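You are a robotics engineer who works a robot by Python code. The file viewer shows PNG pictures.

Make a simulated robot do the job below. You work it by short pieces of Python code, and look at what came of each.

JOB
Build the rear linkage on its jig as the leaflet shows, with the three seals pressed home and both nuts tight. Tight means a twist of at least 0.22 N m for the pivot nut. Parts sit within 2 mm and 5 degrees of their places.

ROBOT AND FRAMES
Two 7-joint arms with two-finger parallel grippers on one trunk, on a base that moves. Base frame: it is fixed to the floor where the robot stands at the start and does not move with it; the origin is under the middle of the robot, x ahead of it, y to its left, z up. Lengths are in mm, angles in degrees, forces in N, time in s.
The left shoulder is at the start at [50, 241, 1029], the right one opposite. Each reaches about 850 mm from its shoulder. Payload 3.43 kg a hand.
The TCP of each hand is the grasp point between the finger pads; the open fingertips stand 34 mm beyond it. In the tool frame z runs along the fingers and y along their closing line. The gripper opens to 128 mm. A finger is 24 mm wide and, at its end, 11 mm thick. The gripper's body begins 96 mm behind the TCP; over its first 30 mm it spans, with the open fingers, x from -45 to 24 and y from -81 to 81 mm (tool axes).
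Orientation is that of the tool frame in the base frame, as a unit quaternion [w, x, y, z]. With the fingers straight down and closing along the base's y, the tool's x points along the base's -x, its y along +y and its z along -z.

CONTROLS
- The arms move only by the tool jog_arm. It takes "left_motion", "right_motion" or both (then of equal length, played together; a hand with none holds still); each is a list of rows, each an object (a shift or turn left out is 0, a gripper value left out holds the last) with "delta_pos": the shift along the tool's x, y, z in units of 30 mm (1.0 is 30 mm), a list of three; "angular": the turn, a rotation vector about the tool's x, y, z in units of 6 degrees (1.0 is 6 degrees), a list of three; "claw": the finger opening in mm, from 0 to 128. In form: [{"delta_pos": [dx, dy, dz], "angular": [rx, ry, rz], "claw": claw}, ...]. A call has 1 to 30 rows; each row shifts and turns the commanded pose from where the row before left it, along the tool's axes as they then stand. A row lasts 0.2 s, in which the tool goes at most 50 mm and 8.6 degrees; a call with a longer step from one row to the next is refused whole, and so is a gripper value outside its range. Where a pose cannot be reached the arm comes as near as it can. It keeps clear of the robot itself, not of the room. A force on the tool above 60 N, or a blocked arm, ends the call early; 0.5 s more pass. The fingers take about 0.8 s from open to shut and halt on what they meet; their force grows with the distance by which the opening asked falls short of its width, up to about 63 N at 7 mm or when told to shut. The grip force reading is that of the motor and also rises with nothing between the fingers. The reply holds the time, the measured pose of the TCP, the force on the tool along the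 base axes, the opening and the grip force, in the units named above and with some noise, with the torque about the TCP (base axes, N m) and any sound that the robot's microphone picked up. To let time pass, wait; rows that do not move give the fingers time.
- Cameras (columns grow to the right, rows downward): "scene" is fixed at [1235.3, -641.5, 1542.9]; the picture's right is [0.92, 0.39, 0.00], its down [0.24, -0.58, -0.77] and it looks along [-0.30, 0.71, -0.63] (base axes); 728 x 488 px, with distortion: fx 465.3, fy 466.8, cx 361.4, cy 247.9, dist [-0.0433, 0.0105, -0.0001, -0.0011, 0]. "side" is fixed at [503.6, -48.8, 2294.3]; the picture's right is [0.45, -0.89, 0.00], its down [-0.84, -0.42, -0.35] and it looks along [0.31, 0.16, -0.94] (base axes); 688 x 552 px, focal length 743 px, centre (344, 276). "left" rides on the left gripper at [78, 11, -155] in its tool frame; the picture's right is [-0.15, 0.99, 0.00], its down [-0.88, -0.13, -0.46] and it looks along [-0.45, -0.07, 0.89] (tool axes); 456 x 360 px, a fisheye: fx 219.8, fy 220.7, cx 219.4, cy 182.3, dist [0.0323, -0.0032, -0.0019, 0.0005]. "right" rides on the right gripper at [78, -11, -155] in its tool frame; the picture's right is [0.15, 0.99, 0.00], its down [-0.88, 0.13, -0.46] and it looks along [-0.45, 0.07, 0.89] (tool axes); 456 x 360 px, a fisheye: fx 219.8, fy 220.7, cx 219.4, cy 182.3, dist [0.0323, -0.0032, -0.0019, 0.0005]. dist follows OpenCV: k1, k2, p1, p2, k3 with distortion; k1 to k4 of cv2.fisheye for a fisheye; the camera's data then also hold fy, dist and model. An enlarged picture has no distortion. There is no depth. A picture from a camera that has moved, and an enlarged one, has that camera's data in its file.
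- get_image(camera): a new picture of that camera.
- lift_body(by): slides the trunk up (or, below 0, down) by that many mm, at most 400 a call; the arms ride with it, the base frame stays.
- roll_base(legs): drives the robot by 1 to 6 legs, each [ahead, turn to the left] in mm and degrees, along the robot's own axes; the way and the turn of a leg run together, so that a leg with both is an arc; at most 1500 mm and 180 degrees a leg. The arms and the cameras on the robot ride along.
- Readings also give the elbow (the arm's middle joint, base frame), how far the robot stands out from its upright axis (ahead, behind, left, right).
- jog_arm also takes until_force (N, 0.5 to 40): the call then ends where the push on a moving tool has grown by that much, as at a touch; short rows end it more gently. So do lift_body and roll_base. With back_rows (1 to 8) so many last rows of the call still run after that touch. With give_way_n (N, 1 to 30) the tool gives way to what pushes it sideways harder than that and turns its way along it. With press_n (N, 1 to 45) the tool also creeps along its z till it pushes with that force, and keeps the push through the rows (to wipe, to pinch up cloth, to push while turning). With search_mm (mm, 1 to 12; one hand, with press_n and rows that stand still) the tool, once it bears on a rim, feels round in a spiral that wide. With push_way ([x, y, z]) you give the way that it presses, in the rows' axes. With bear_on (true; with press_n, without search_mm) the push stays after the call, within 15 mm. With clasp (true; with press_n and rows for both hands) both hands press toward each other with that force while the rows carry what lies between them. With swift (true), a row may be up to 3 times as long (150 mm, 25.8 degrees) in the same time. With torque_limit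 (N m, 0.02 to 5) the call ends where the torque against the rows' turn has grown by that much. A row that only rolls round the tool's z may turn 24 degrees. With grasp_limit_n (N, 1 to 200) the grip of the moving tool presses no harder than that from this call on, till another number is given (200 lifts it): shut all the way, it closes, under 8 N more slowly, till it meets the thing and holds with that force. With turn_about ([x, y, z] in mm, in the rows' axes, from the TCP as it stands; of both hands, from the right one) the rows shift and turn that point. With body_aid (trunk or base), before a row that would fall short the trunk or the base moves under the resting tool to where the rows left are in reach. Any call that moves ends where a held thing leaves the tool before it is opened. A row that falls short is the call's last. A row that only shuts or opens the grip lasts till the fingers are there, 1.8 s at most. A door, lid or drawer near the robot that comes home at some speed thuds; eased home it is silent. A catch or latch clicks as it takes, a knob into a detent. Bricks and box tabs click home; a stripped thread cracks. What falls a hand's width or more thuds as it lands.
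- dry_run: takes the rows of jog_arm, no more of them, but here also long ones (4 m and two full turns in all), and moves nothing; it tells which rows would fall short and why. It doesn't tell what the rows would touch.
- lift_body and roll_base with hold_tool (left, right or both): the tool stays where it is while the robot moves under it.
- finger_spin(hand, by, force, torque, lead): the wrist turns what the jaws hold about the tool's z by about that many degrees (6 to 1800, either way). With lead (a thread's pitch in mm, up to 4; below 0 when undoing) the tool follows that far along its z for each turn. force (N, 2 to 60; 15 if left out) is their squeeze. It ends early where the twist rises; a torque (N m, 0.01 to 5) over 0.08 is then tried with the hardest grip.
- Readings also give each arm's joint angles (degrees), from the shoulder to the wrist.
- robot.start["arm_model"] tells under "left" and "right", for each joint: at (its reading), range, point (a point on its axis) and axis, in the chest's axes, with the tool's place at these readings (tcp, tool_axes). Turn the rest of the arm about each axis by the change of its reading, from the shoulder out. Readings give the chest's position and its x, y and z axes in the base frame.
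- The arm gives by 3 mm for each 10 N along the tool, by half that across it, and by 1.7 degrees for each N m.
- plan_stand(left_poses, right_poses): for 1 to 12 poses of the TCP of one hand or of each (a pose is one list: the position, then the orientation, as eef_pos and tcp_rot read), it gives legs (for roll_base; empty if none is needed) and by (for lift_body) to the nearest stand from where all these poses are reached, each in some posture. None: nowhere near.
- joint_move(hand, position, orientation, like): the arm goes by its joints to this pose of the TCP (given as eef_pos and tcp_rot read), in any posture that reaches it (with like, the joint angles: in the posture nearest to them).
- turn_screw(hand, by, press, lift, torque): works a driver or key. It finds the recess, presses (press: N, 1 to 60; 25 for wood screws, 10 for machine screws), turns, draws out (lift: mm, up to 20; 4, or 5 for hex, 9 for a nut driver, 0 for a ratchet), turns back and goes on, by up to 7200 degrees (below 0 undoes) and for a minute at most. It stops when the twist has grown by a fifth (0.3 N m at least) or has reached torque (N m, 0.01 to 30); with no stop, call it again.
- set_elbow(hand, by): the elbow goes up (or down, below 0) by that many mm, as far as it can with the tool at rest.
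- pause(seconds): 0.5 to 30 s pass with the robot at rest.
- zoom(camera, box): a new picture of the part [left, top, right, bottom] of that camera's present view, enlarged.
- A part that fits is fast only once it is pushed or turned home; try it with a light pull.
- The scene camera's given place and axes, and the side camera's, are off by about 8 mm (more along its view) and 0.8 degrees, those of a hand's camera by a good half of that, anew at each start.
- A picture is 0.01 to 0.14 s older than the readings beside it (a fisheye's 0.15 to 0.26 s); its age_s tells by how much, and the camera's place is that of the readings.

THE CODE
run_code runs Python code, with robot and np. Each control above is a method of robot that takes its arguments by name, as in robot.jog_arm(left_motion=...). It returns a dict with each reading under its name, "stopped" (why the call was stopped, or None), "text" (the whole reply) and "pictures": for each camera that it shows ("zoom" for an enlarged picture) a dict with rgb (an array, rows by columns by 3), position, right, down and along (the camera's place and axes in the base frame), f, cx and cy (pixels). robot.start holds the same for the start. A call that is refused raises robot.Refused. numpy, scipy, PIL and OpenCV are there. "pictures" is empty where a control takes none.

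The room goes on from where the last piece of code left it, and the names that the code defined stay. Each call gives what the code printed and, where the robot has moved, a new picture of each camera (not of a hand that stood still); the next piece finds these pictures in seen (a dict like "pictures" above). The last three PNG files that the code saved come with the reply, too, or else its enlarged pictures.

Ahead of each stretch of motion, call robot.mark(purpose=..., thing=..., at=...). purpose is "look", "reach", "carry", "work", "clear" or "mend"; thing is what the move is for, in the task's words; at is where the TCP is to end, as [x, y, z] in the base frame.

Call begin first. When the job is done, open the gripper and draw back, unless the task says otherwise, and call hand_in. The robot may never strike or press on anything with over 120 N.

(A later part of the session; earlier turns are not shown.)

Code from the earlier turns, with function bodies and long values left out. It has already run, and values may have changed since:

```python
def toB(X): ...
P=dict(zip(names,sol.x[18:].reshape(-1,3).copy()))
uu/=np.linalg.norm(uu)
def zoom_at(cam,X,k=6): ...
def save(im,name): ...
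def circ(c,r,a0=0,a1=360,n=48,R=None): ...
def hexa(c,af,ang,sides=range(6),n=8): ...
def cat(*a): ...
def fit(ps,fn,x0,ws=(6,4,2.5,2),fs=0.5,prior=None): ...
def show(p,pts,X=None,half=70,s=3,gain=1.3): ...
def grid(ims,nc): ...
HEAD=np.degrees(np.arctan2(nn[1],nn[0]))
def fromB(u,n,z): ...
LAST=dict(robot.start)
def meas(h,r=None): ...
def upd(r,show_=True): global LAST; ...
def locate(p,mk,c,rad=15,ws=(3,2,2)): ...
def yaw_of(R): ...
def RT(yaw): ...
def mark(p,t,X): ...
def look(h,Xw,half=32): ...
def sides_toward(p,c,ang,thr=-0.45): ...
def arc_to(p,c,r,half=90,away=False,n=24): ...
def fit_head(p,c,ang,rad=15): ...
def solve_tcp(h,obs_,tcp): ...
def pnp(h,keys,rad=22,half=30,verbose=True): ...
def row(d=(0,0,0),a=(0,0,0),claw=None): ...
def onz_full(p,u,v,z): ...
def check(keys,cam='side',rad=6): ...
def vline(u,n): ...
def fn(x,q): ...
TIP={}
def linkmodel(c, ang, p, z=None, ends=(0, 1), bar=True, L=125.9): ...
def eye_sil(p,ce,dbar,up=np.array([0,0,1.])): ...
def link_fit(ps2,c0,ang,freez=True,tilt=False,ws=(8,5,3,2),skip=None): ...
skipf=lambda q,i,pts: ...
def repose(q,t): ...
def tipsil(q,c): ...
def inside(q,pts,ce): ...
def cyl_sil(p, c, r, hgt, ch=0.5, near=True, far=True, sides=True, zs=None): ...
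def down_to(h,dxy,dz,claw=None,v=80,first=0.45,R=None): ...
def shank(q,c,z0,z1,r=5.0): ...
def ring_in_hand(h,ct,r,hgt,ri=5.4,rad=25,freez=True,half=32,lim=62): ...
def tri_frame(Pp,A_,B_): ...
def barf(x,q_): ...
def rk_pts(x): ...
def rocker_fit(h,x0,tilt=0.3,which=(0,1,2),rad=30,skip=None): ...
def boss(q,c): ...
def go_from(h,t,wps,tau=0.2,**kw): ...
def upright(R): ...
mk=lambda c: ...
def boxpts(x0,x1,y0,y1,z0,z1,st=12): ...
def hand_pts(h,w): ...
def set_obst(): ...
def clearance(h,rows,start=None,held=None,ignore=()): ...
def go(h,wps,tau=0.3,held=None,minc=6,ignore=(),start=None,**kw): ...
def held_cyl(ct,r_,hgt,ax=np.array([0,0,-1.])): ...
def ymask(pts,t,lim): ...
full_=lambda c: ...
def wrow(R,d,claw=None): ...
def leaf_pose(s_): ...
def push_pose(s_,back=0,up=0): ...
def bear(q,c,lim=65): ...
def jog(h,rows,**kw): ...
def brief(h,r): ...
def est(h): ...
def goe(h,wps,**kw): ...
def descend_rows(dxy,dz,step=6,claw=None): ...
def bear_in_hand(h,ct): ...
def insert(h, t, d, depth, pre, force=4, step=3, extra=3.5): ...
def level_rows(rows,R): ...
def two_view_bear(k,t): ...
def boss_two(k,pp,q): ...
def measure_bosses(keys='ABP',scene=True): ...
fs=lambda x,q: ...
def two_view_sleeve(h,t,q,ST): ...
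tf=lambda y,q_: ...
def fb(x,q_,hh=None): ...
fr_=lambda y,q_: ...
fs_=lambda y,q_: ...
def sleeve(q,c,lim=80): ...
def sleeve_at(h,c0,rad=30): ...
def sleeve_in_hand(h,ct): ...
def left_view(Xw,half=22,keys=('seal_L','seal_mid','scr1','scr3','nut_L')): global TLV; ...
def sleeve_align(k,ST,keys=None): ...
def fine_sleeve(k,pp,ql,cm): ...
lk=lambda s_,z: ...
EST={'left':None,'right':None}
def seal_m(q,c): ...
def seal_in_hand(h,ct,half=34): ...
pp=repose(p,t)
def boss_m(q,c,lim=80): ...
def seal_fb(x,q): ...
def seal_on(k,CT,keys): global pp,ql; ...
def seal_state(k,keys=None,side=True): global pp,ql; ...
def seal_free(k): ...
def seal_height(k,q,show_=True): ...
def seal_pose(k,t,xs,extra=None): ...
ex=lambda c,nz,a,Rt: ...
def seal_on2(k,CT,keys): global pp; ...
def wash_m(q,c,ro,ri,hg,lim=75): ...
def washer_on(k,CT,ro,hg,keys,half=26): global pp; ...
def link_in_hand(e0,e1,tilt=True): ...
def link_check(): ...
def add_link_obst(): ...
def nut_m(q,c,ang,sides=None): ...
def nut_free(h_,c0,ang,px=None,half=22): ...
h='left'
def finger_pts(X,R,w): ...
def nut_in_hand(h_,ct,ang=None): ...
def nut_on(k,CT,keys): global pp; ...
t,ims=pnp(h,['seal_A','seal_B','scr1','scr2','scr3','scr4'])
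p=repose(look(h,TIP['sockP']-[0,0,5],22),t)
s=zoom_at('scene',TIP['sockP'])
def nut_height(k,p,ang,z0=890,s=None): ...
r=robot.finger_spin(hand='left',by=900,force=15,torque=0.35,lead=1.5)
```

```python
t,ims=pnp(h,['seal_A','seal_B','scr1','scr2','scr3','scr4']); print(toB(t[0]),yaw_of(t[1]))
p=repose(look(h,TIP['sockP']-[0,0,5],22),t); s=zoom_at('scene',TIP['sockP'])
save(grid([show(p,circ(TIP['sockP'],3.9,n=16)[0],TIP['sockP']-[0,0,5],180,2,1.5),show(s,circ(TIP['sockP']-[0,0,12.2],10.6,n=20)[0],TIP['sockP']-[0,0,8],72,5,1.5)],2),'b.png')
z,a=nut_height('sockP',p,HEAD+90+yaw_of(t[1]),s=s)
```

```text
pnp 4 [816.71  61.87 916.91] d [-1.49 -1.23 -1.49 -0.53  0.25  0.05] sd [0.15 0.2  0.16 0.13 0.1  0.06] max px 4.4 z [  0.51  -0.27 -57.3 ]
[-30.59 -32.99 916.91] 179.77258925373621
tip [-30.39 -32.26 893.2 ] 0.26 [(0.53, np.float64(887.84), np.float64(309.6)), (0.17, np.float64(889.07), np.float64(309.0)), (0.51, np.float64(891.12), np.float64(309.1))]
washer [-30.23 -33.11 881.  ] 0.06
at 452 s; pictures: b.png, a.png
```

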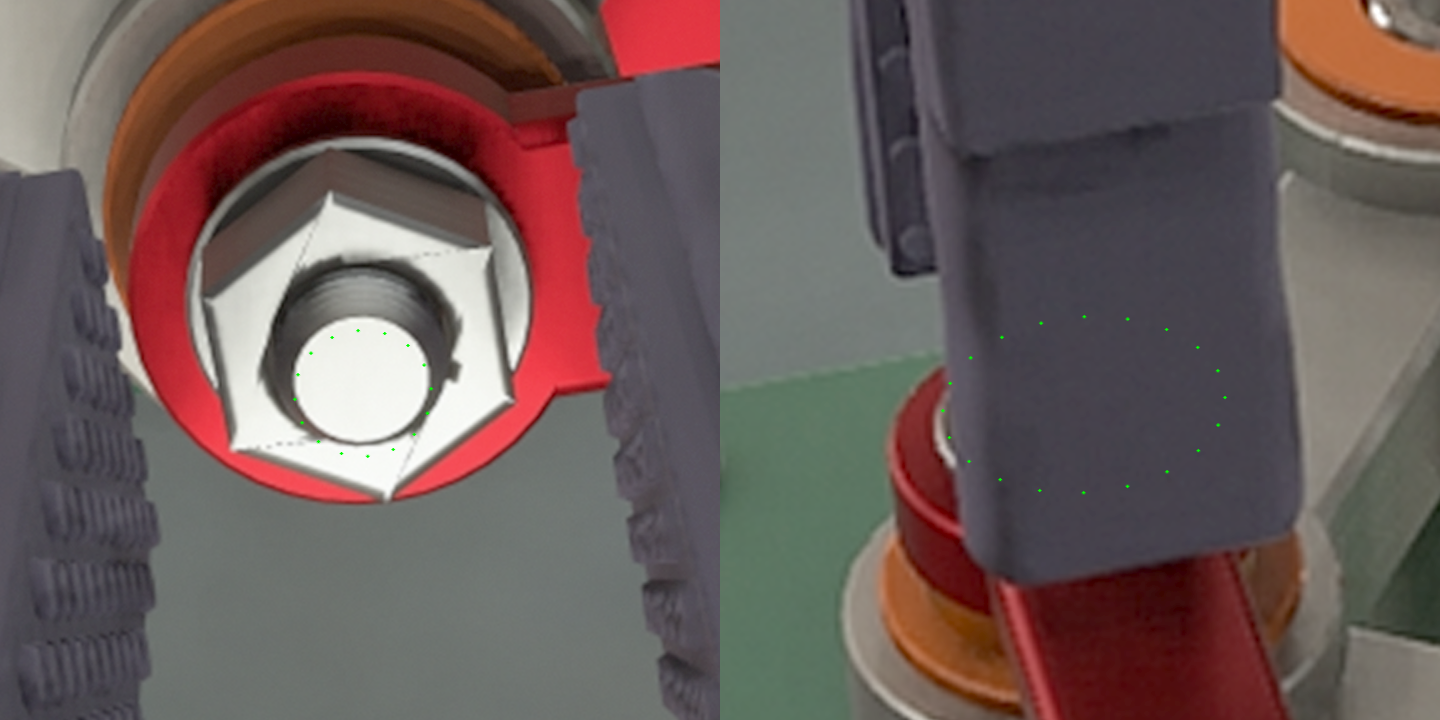

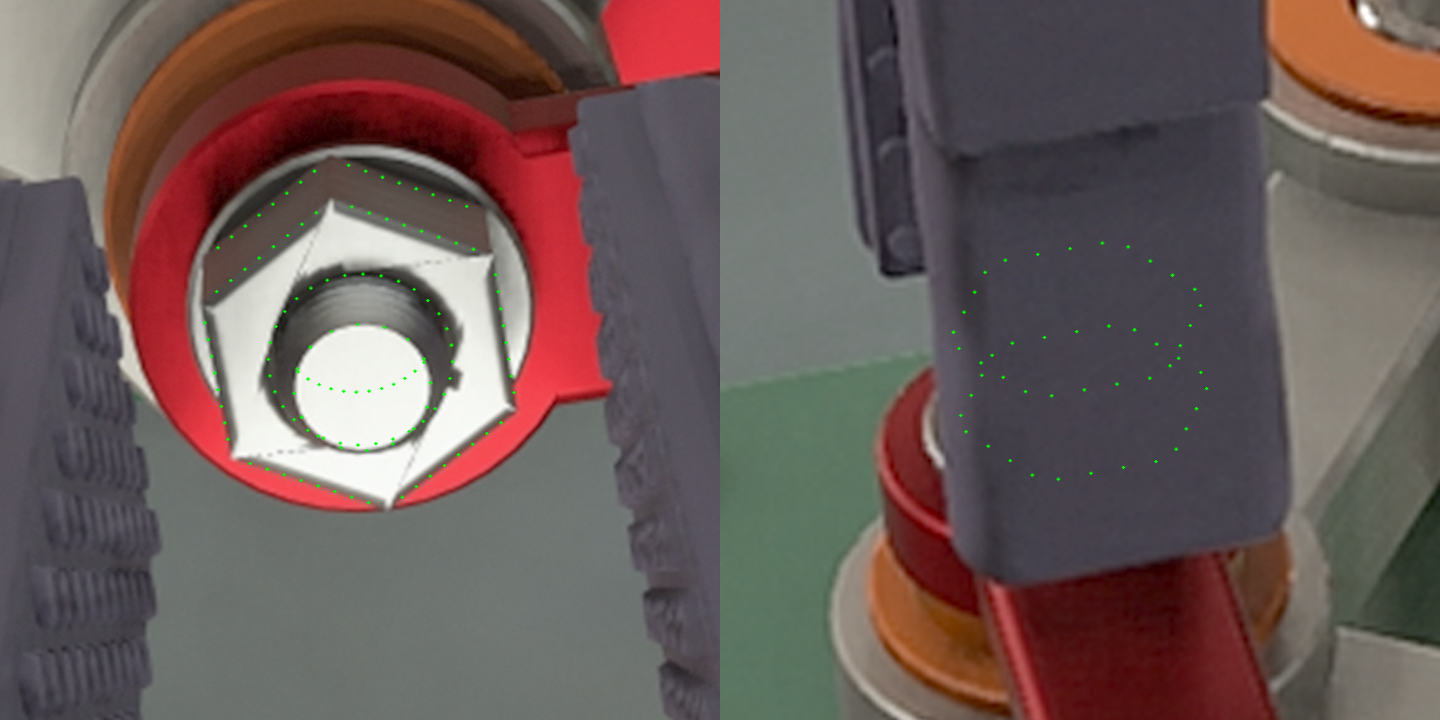

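```python
X,R=meas(h); R=RT(yaw_of(R)); EST[h]=(X,R); X2=fromB(-240,-40,965); mark('clear','pivot nut',X2)
r=goe(h,[dict(X=X+[0,0,36],R=R,v=100,claw=34),dict(X=X2,R=R,v=220)],minc=2); EST[h]=None; TLV=None
h='right'; EST[h]=None; X,R=meas(h); NR=nut_free(h,X+R@np.array([-2.2,3.1,47]),52.9)
mark('reach','outer nut',X+R@np.array([-2.2,3,18]))
r=jog(h,descend_rows((-2.1,3.0),16.0,claw=25))
X,R=meas(h); NR=nut_free(h,X+R@np.array([0,0,31]),52.9)
s=zoom_at('scene',P['nut_R']); Xe=P['nut_R']-R@NR[0]
t,ims=pnp(h,['nut_R','scr2','scr4']); print(t[1].T@(P['nut_R']-t[0]))
save(grid([NR[3],show(s,np.vstack([finger_pts(Xe,R,25),hexa(P['nut_R'],17,52.9,n=3)[0]]),P['nut_R'],110,3,1.5)],2),'a.png')
```

```text
clear {'boltP': (4.0, 1), 'bossA': (34.8, 0), 'bossP': (18.3, 0), 'link0': (5.3, 0), 'link1': (5.4, 0), 'link2': (5.5, 0), 'link3': (18.4, 2), 'link4': (34.8, 2)}
t 454.6 left B [-237.91  -39.6   965.  ] yaw 179.7 z [0.29 0.22] F [-0.7, -0.2, -0.6] T [0.0, 0.02, -0.01] w 34.0 g 0.1 q [  93   64  -74  119  100 -105 -128] 
fixed [-2.37  3.13 47.  ] 0.49 free [-1.24  2.88 43.93] 53.0 0.27
t 455.7 right B [311.13 -58.85 841.3 ] yaw -15.9 z [-0.07  0.34] F [0.5, 0.2, -0.4] T [-0.01, 0.0, 0.01] w 24.9 g 0.1 q [ 101   71 -108  136  -93   82  -96] 
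fixed [ 0.28 -0.01 31.  ] 0.53 free [ 0.82 -0.1  29.57] 52.8 0.45
pnp 3 [1008.33 -222.24  839.46] d [-0.67 -0.44 -1.84 -0.84 -0.18 -0.14] sd [0.53 0.09 1.02 0.22 0.31 0.11] max px 6.4 z [  0.11  -0.5  -57.3 ]
[ 1.47 -3.05 32.03]
at 456 s; pictures: scene, right, left, side, a.png
```

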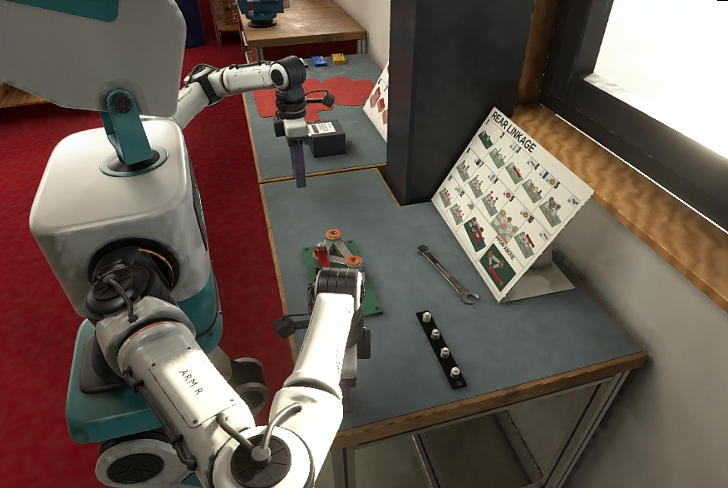

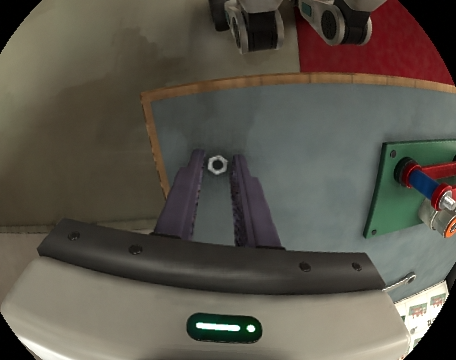

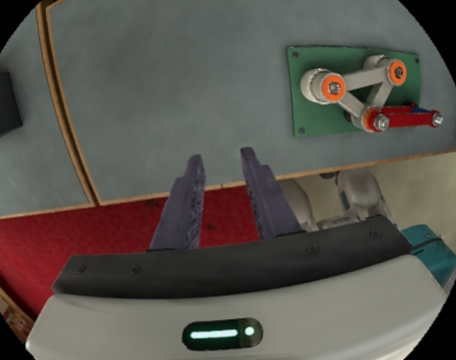

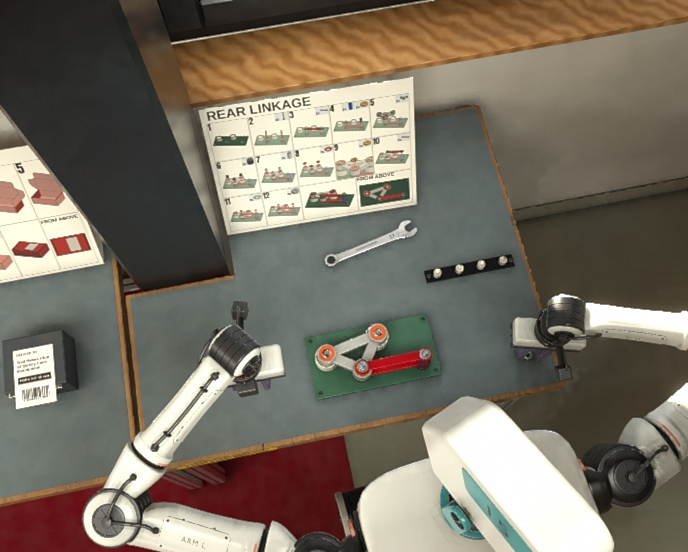

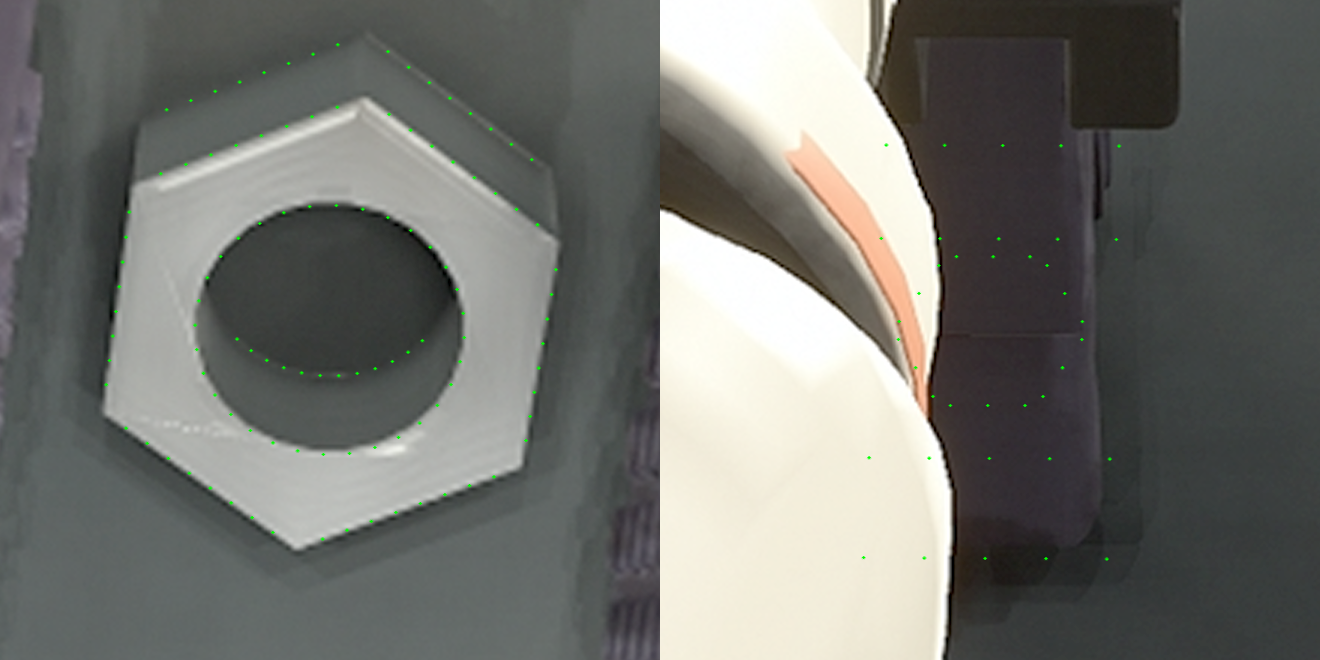

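```python
r=jog(h,[row((-0.25,0,2.0)),row((0,0,1.4)),row(claw=0)],grasp_limit_n=30)
CT,p,pts=nut_in_hand(h,np.array([0,0,29.0])); X,R=meas(h)
save(show(p,pts,X+R@CT,110,3,1.5),'a.png')
```

```text
t 458.0 right B [311.62 -59.36 835.8 ] yaw -15.9 z [-0.18  0.31] F [-0.7, 0.0, 0.3] T [0.0, -0.01, -0.02] w 16.3 g 30.2 q [ 100   71 -109  136  -94   81  -96] 
nut fixed [-0.96  0.13 29.  ] 0.4 free [ 0.54 -0.12 25.41] -2.6 0.39
at 458 s; pictures: scene, right, side, a.png
```

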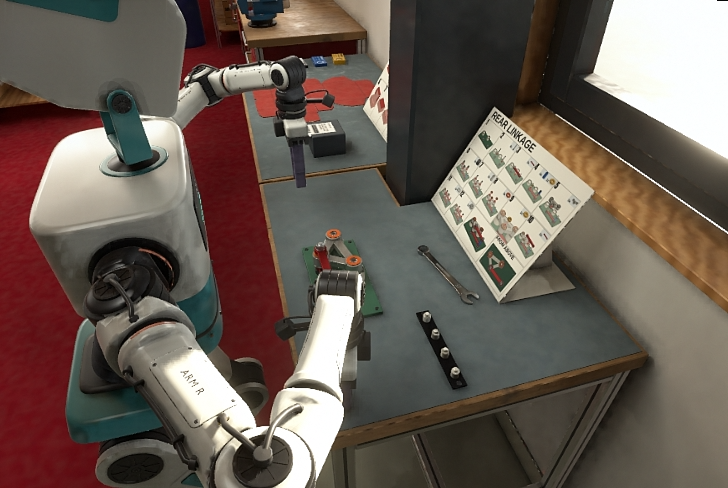

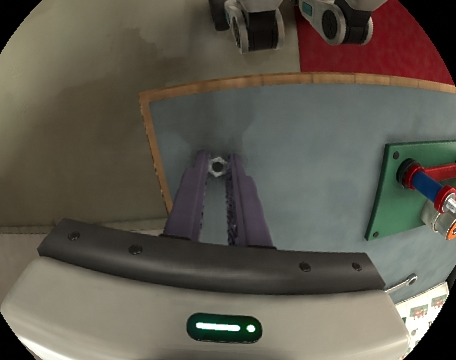

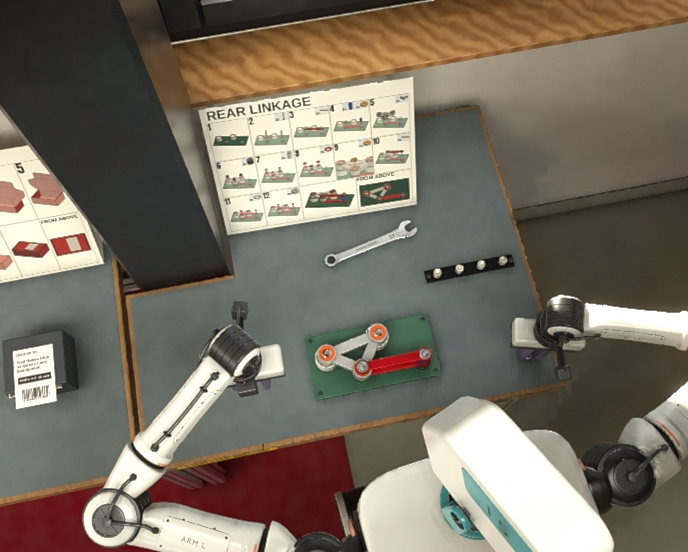

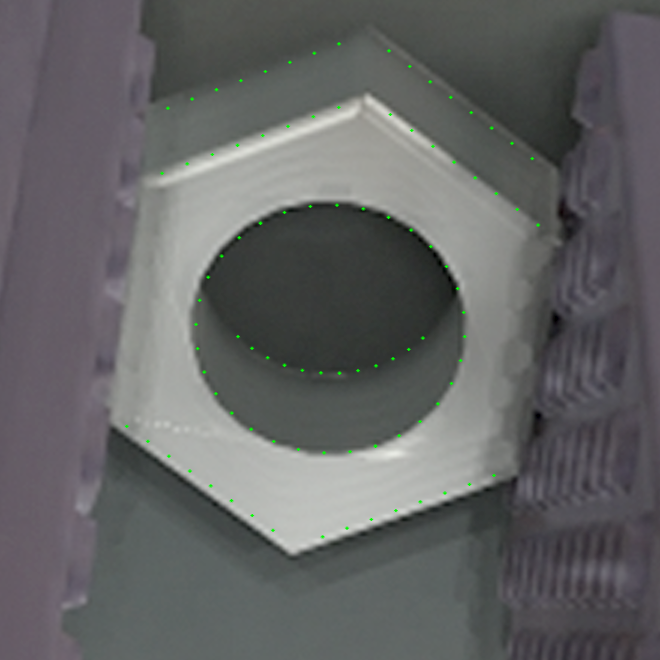

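```python
CT=np.array([-0.55,0.05,28.0])
X,R=est(h); R2=RT(-15.9); X2=np.r_[TIP['sockQ'][:2],0]-R2@CT; X2[2]=934.7
mark('carry','outer nut',np.r_[X2[:2],921])
r=goe(h,[dict(X=X+[0,0,60],R=R,v=150),dict(X=fromB(210,-45,950),R=R2,v=220),dict(X=X2+uu*25+[0,0,20],R=R2,v=200),dict(X=X2+[0,0,8],R=R2,v=60),dict(X=X2,R=R2,v=50)],held=held_cyl(CT,9.8,8),minc=3)
def nut_on(k,CT,keys):
    global pp
    t,ims=pnp(h,keys); ct,p,pts=nut_in_hand(h,CT); pp=repose(p,t); c=t[0]+t[1]@ct
    cb=t[0]+t[1]@(ct+[0,0,8])
    tp,e,fr=locate(pp,lambda q:arc_to(pp,q,3.85,110,True,24),TIP[k],6)
    print('nut',toB(c),'offset known',t[1].T@(TIP[k]-cb),'seen',t[1].T@(tp-cb),round(e,2),'tilt',t[1][:2,2]*57.3)
    sil=cat(circ(tp,3.85,n=24),arc_to(pp,tp-[0,0,1.2],5.0,80,True,16))[0]
    save(grid([show(pp,np.vstack([sil,circ(c,5.35,n=24)[0]]),c,100,4,1.5),show(pp,sil[:1],c,100,4,2.0)],2),'a.png')
    return t,c
KQ=['seal_A','seal_B','scr3','scr4','scr1']
t,c=nut_on('sockQ',CT,KQ)
```

```text
clear {'bench': (0.6, 0), 'boltQ': (5.5, 14), 'spacer': (27.7, 14), 'link4': (30.9, 14), 'link5': (22.2, 14), 'link6': (19.7, 14), 'link7': (19.7, 14)}
t 461.1 right B [ 93.34 -34.   934.6 ] yaw -15.9 z [0.07 0.25] F [-0.6, -0.8, 1.0] T [0.01, 0.03, 0.01] w 16.3 g 29.9 q [110  24 -97 114 -73  84 -72] 
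pnp 4 [892.82 -37.11 936.27] d [-0.18 -1.31  1.67 -0.81 -0.02 -0.29] sd [0.32 0.33 0.26 0.16 0.16 0.06] max px 2.4 z [  0.08  -0.56 -57.3 ]
nut fixed [-0.5   0.06 28.  ] 0.44 free [ 0.8  -0.17 24.79] -0.2 0.45
nut [ 94.57 -34.59 908.27] offset known [-1.53 -0.46  7.08] seen [-2.23  0.46  7.06] 0.39 tilt [ 0.08 -0.56]
at 461 s; pictures: scene, right, side, a.png
```

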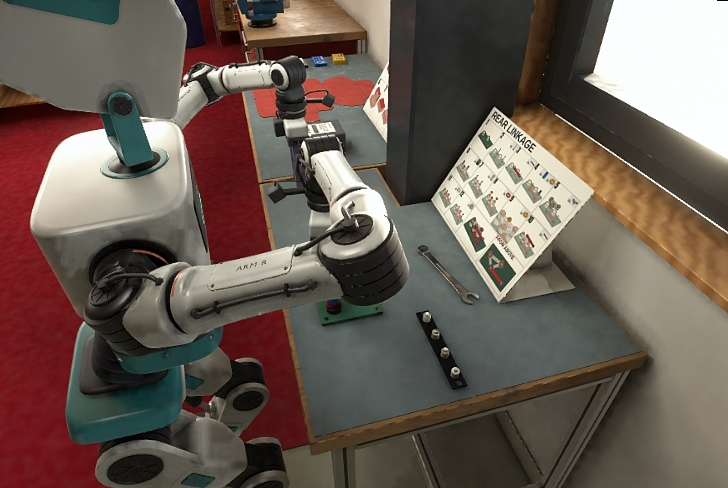

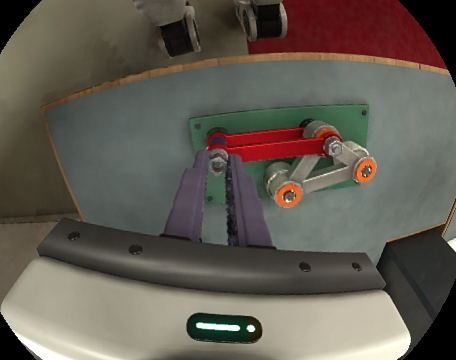

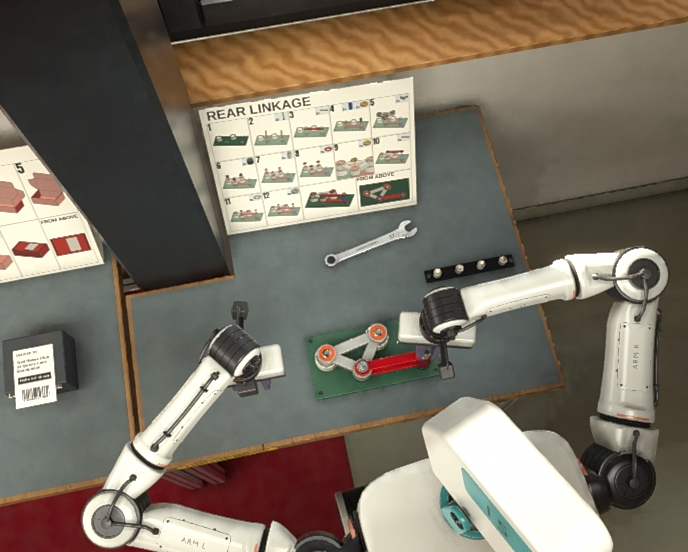

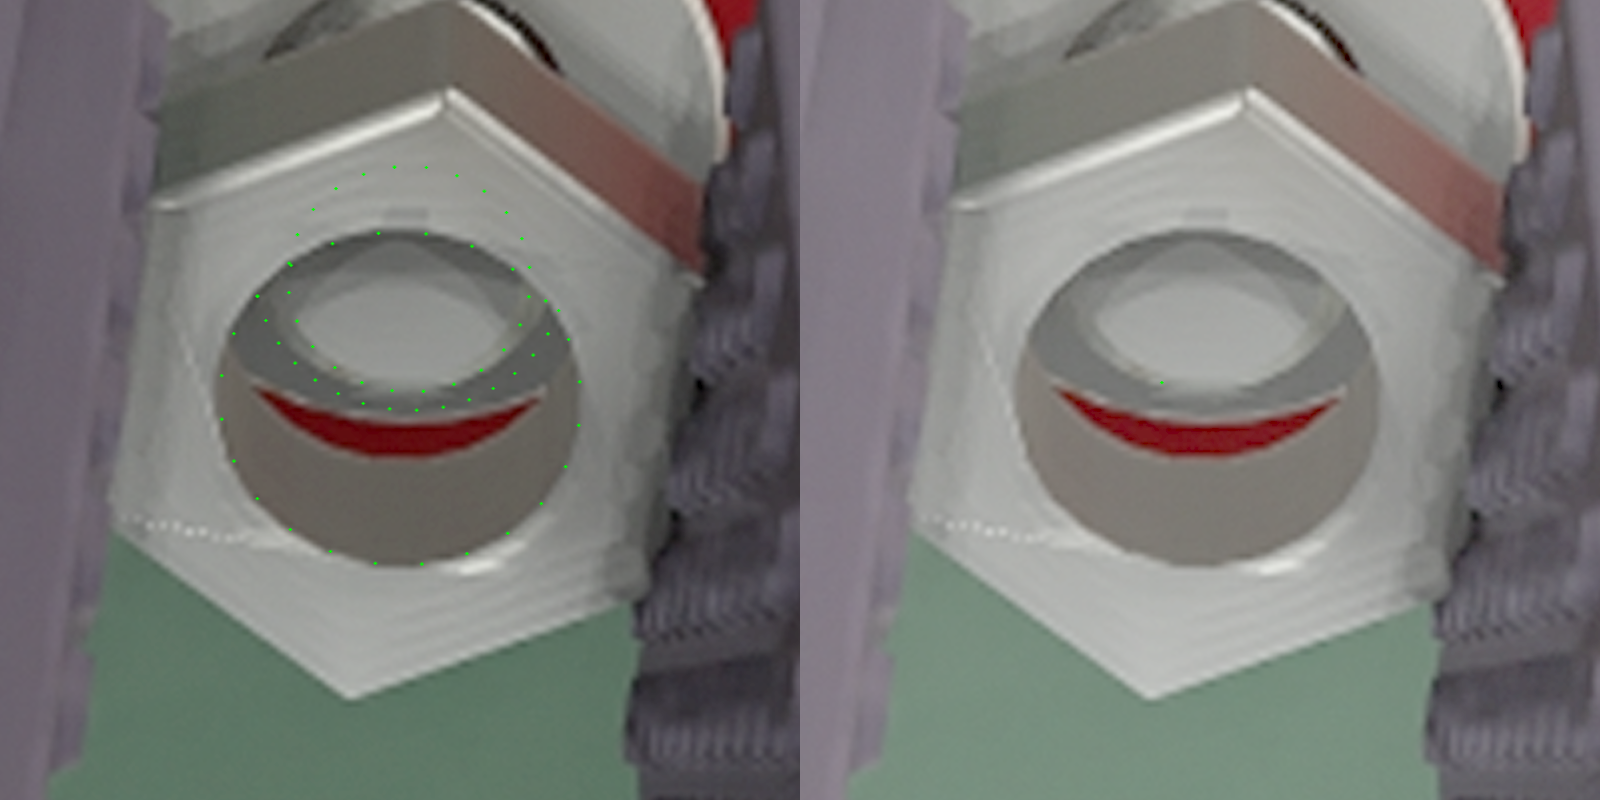

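```python
r=jog(h,[row((-1.6,0.3,2.0)),row((0,0,1.8)),row((0,0,1.0))],until_force=3)
t,c=nut_on('sockQ',CT,KQ)
```

```text
t 461.9 right B [ 95.65 -33.02 931.1 ] yaw -15.9 z [0.09 0.13] F [0.7, -0.6, -0.1] T [-0.02, 0.03, -0.04] w 16.3 g 30.3 q [109  25 -98 114 -74  84 -73] 
pnp 4 [894.63 -37.93 931.34] d [-0.57 -0.93  0.24 -0.29 -0.12 -0.1 ] sd [0.31 0.27 0.28 0.12 0.15 0.04] max px 4.8 z [  0.21  -0.15 -57.3 ]
nut fixed [-0.51  0.05 28.  ] 0.46 free [ 0.84 -0.17 24.68] -0.6 0.44
nut [ 96.23 -33.51 903.35] offset known [0.03 0.73 2.15] seen [0.29 0.93 2.14] 0.13 tilt [ 0.21 -0.15]
at 462 s; pictures: scene, right, side, a.png
```

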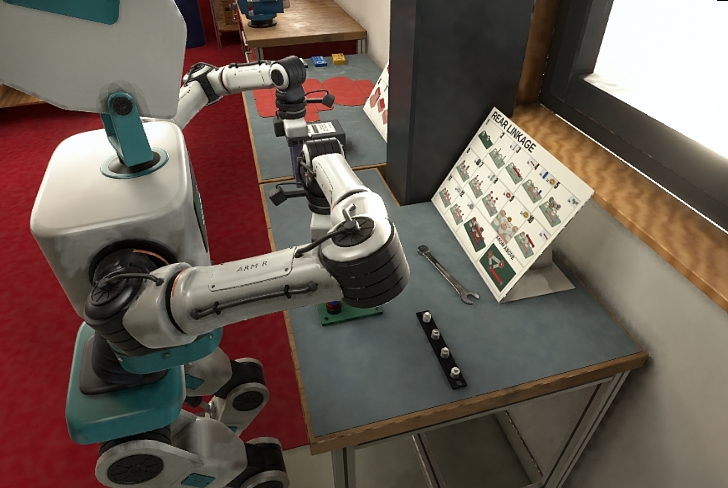

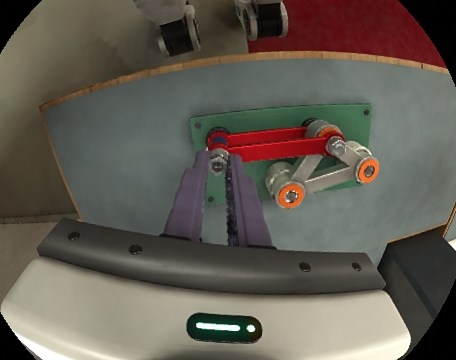

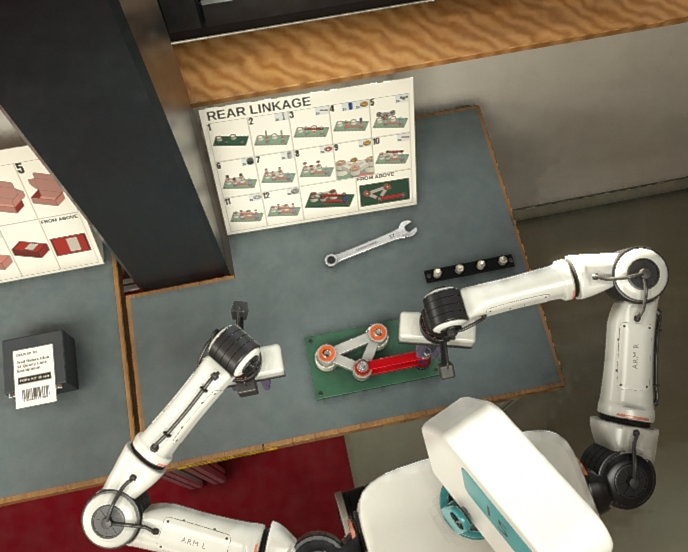

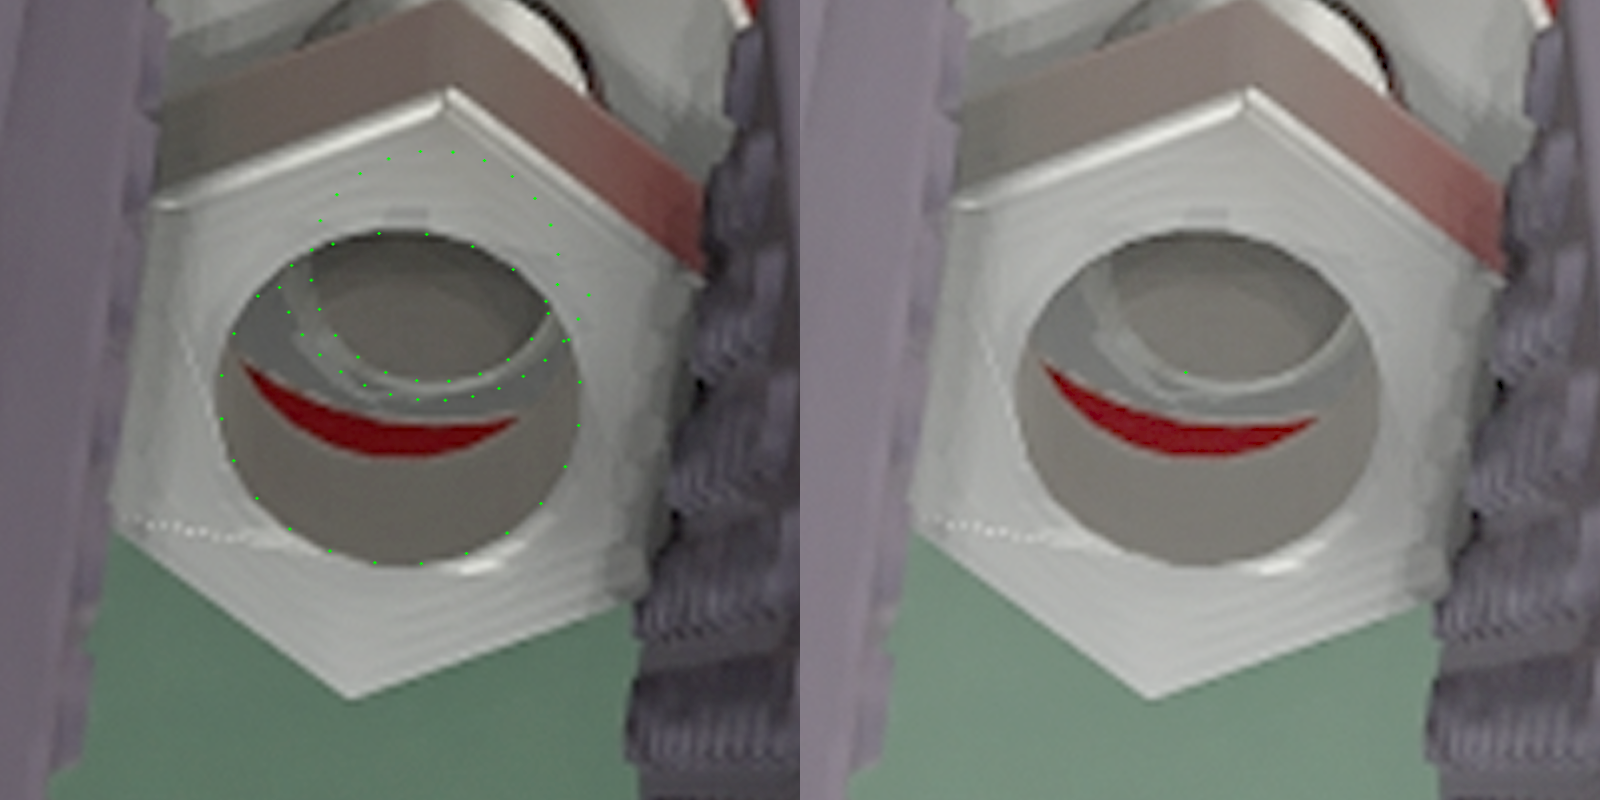

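```python
z0=meas(h)[0][2]
r=jog(h,[row((0.25,0.9,1.0)),row((0,0,1.2)),row((0,0,1.8)),row((0,0,2.2)),row((0,0,2.2))]+[row((0,0,1.0))]*7,until_force=4); print('down',z0-meas(h)[0][2])
t,c=nut_on('sockQ',CT,KQ); print([l for l in LAST['text'].split('\n') if 'allow' in l])
```

```text
t 464.1 right B [ 94.11 -32.06 920.8 ] yaw -15.9 z [0.09 0.13] F [0.4, -0.3, 1.2] T [-0.04, -0.03, 0.01] w 16.3 g 29.7 q [108  24 -98 114 -75  83 -72] STOP
  > stopped in row 8 (
down 10.300000000000068
pnp 5 [894.82 -35.93 921.08] d [-0.18 -0.73  0.28 -0.57  0.32 -0.1 ] sd [0.39 0.33 0.34 0.17 0.23 0.06] max px 4.3 z [ -0.23  -0.44 -57.3 ]
nut fixed [-0.48  0.05 28.  ] 0.46 free [ 1.44 -0.25 23.2 ] -0.3 0.48
nut [ 94.74 -32.4  893.07] offset known [ 0.66 -1.04 -8.11] seen [ 0.23 -0.08 -8.12] 0.02 tilt [-0.23 -0.44]
["right joints allow a turn about the tool's z of: [280.0, -100.0]"]
at 464 s; pictures: scene, right, side, a.png
```

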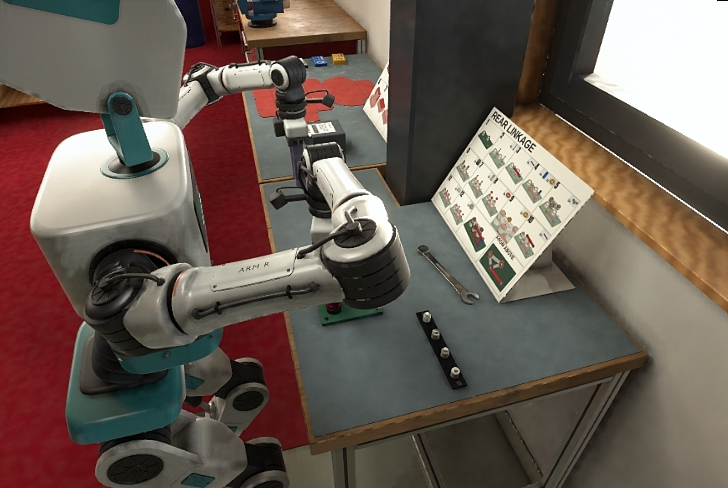

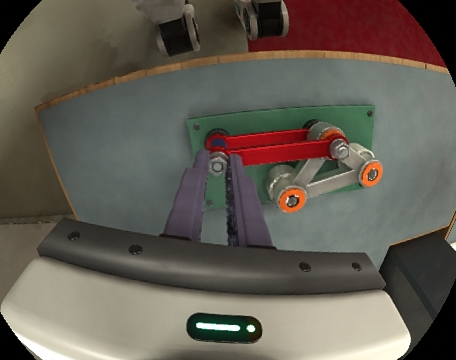

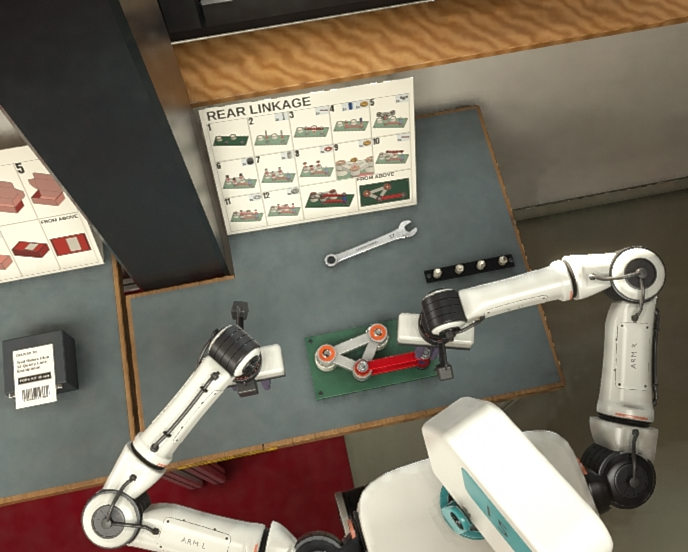

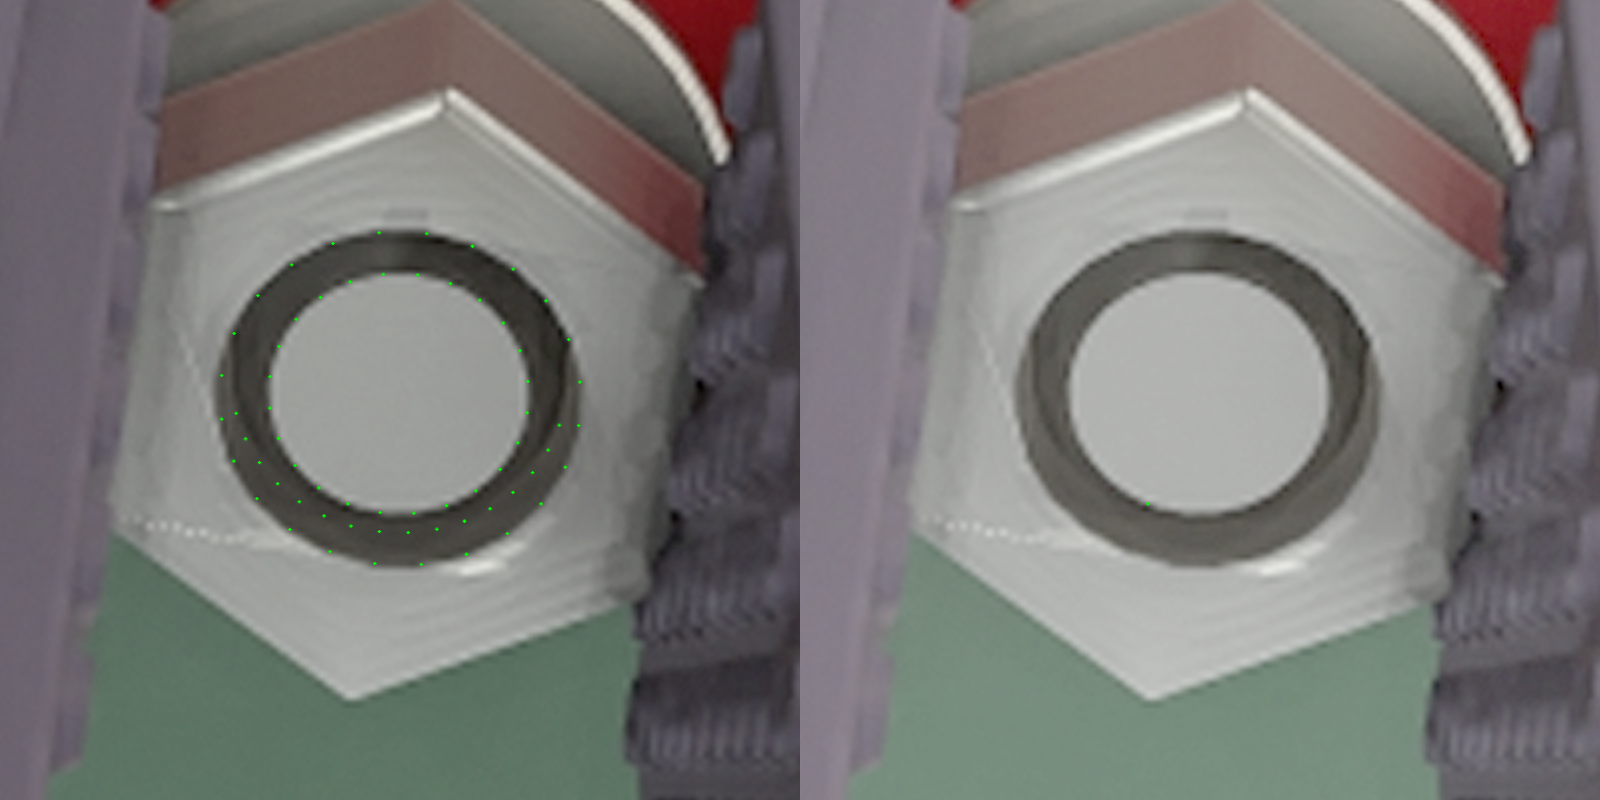

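```python
X,R=meas(h); mark('work','outer nut',X-[0,0,4])
r=jog(h,[row((0,0,0.4))],grasp_limit_n=200)
r=robot.finger_spin(hand='right',by=1800,force=15,torque=0.35,lead=1.1); upd(r); EST[h]=None
print({k:v for k,v in r.items() if k in ('stopped','fingers rolled','strokes','right_wrist_force','right_width')})
t,ims=pnp(h,['seal_A','seal_B','scr1','scr2','scr3','scr4']); print(toB(t[0]),yaw_of(t[1]))
p=repose(look(h,TIP['sockQ']-[0,0,5],22),t)
z,a=nut_height('sockQ',p,HEAD+90+yaw_of(t[1]))
```

```text
t 464.7 right B [ 94.17 -31.98 920.8 ] yaw -15.9 z [0.09 0.13] F [0.1, 0.3, -0.1] T [0.0, -0.02, 0.0] w 16.0 g 62.5 q [108  24 -98 114 -75  83 -72] 
time: 524.7
left_eef_pos: [682.7, 219.8, 965.1]
left_tcp_rot: [-0.001, 0.945, 0.327, 0.003]
left_wrist_force: [-0.3, -0.3, 0.2]
left_mean force: [0.01, 0.08, 0.13]
left_torque: [-0.03, 0.0, -0.01]
left_width: 34.0
left_grasp_force: 0.1
left_joint angles: [95.8, 63.8, -76.7, 119.0, 101.3, -104.6, -127.6]
left_elbow: [395.5, 274.5, 1122.3]
right_eef_pos: [895.6, -35.9, 917.6]
right_tcp_rot: [0.0, 0.876, -0.483, -0.003]
right_wrist_force: [0.4, -0.2, 0.0]
right_mean force: [0.12, 0.0, 0.01]
right_torque: [-0.01, 0.01, 0.02]
right_width: 26.4
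right_grasp_force: 0.0
right_joint angles: [136.9, 12.4, -128.9, 114.0, -49.8, 54.9, 172.5]
right_elbow: [989.3, -271.6, 1314.8]
trunk travel left (down, up): [-271.0, 130.0]
robot x, y, heading: [596.0, -237.8, 43.0]
stands out: [477.0, 280.0, 576.0, 358.0]
chest position: [594.5, -239.7, 1100.1]
chest axes: [[0.7334, 0.6798, 0.0], [-0.6798, 0.7334, 0.0], [0.0, 0.0, 1.0]]
stops so far: 1, the hardest at 65 N
fingers rolled: 1160.0
strokes: 7
{'stopped': None, 'right_wrist_force': [0.4, -0.2, 0.0], 'right_width': 26.4, 'fingers rolled': 1160.0, 'strokes': 7}
pnp 2 [894.13 -36.82 916.74] d [-1.47 -0.92 -0.86 -0.01  0.02  0.05] sd [0.49 0.44 0.38 0.25 0.24 0.07] max px 0.0 z [ -0.32   0.16 -57.3 ]
[ 94.84 -33.75 916.74] 83.85346712837998
tip [ 95.49 -33.26 893.2 ] 0.4 [(0.51, np.float64(889.69), np.float64(212.9)), (0.49, np.float64(889.73), np.float64(212.9)), (0.51, np.float64(891.54), np.float64(209.4))]
washer [ 95.17 -33.55 881.  ] 0.25
at 525 s; pictures: scene, right, side, a.png
```

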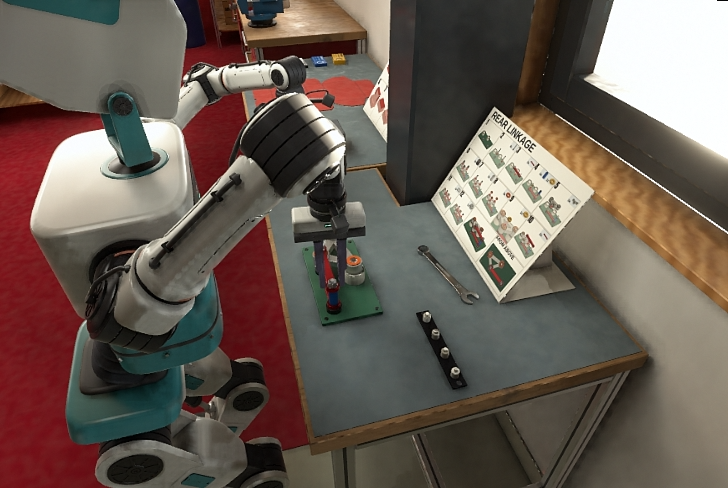

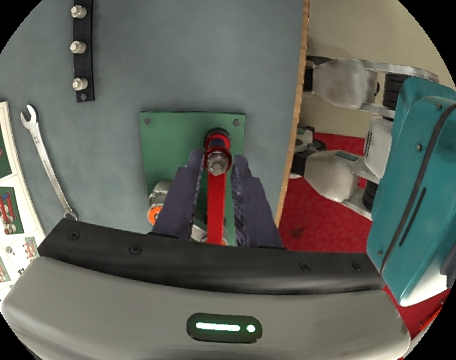

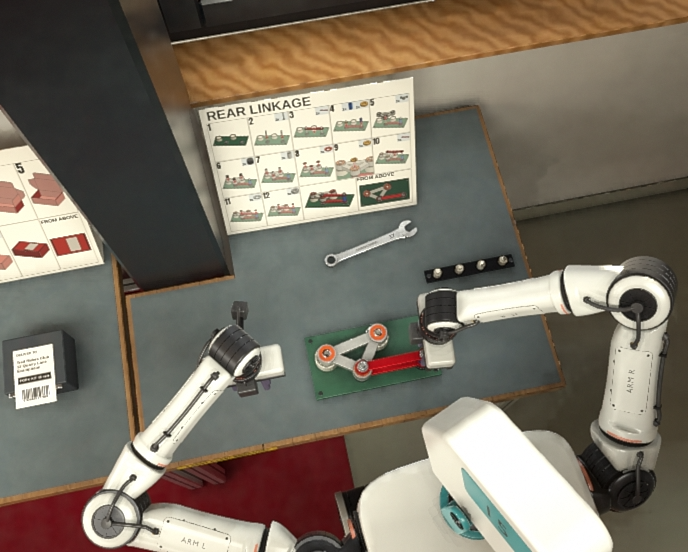

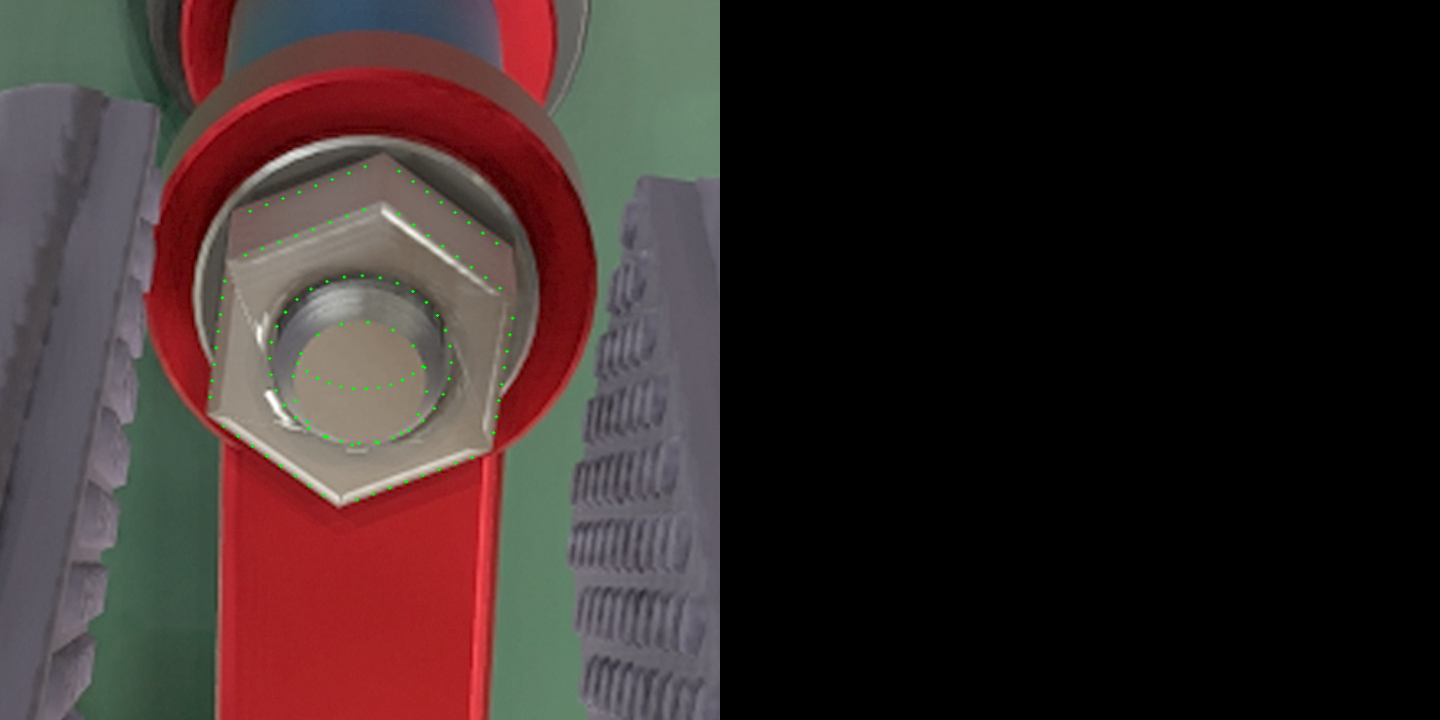

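```python
s=zoom_at('scene',TIP['sockQ']); im0=show(s,circ(TIP['sockQ']-[0,0,12.2],10.6,n=20)[0],TIP['sockQ']-[0,0,8],72,5,1.5)
r=robot.finger_spin(hand='right',by=900,force=15,torque=0.35,lead=0.8); upd(r); EST[h]=None
print({k:v for k,v in r.items() if k in ('stopped','fingers rolled','strokes','right_wrist_force','right_width')})
t,ims=pnp(h,['seal_A','seal_B','scr1','scr2','scr3','scr4']); print(toB(t[0]),yaw_of(t[1]))
p=repose(look(h,TIP['sockQ']-[0,0,5],22),t); s=zoom_at('scene',TIP['sockQ'])
z,a=nut_height('sockQ',p,HEAD+90+yaw_of(t[1]),s=s); save(im0,'b.png')
```

```text
time: 570.5
left_eef_pos: [682.6, 219.8, 965.0]
left_tcp_rot: [-0.001, 0.945, 0.327, 0.003]
left_wrist_force: [-0.7, -0.3, -0.8]
left_mean force: [-0.05, -0.08, 0.0]
left_torque: [0.0, 0.02, -0.01]
left_width: 34.0
left_grasp_force: 0.1
left_joint angles: [95.8, 63.8, -76.7, 119.0, 101.3, -104.6, -127.6]
left_elbow: [395.5, 274.5, 1122.3]
right_eef_pos: [897.0, -35.7, 916.2]
right_tcp_rot: [0.002, 0.961, 0.277, -0.002]
right_wrist_force: [0.0, 0.6, -0.4]
right_mean force: [-0.05, -0.14, -0.01]
right_torque: [0.02, 0.0, 0.0]
right_width: 27.3
right_grasp_force: 0.1
right_joint angles: [117.4, 22.3, -108.7, 113.6, -68.7, 73.7, 94.7]
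right_elbow: [1054.8, -280.4, 1229.1]
trunk travel left (down, up): [-271.0, 130.0]
robot x, y, heading: [596.0, -237.8, 43.0]
stands out: [477.0, 280.0, 576.0, 403.0]
chest position: [594.5, -239.7, 1100.1]
chest axes: [[0.7334, 0.6798, 0.0], [-0.6798, 0.7334, 0.0], [0.0, 0.0, 1.0]]
stops so far: 1, the hardest at 65 N
fingers rolled: 442.0
strokes: 5
stopped: the twist at the wrist rose to the torque asked for
{'stopped': 'the twist at the wrist rose to the torque asked for', 'right_wrist_force': [0.0, 0.6, -0.4], 'right_width': 27.3, 'fingers rolled': 442.0, 'strokes': 5}
pnp 5 [894.71 -36.34 917.04] d [-2.29 -0.64  0.84 -0.52  0.39 -0.01] sd [0.23 0.16 0.2  0.1  0.09 0.05] max px 4.3 z [ -0.54  -0.81 -57.29]
[ 94.83 -33.   917.04] 173.68949089459437
tip [ 94.97 -33.3  893.2 ] 0.23 [(0.56, np.float64(888.5), np.float64(303.4)), (0.47, np.float64(889.57), np.float64(302.5)), (0.49, np.float64(890.93), np.float64(303.8))]
washer [ 94.96 -34.04 881.  ] 0.16
at 571 s; pictures: scene, right, side, a.png, b.png
```

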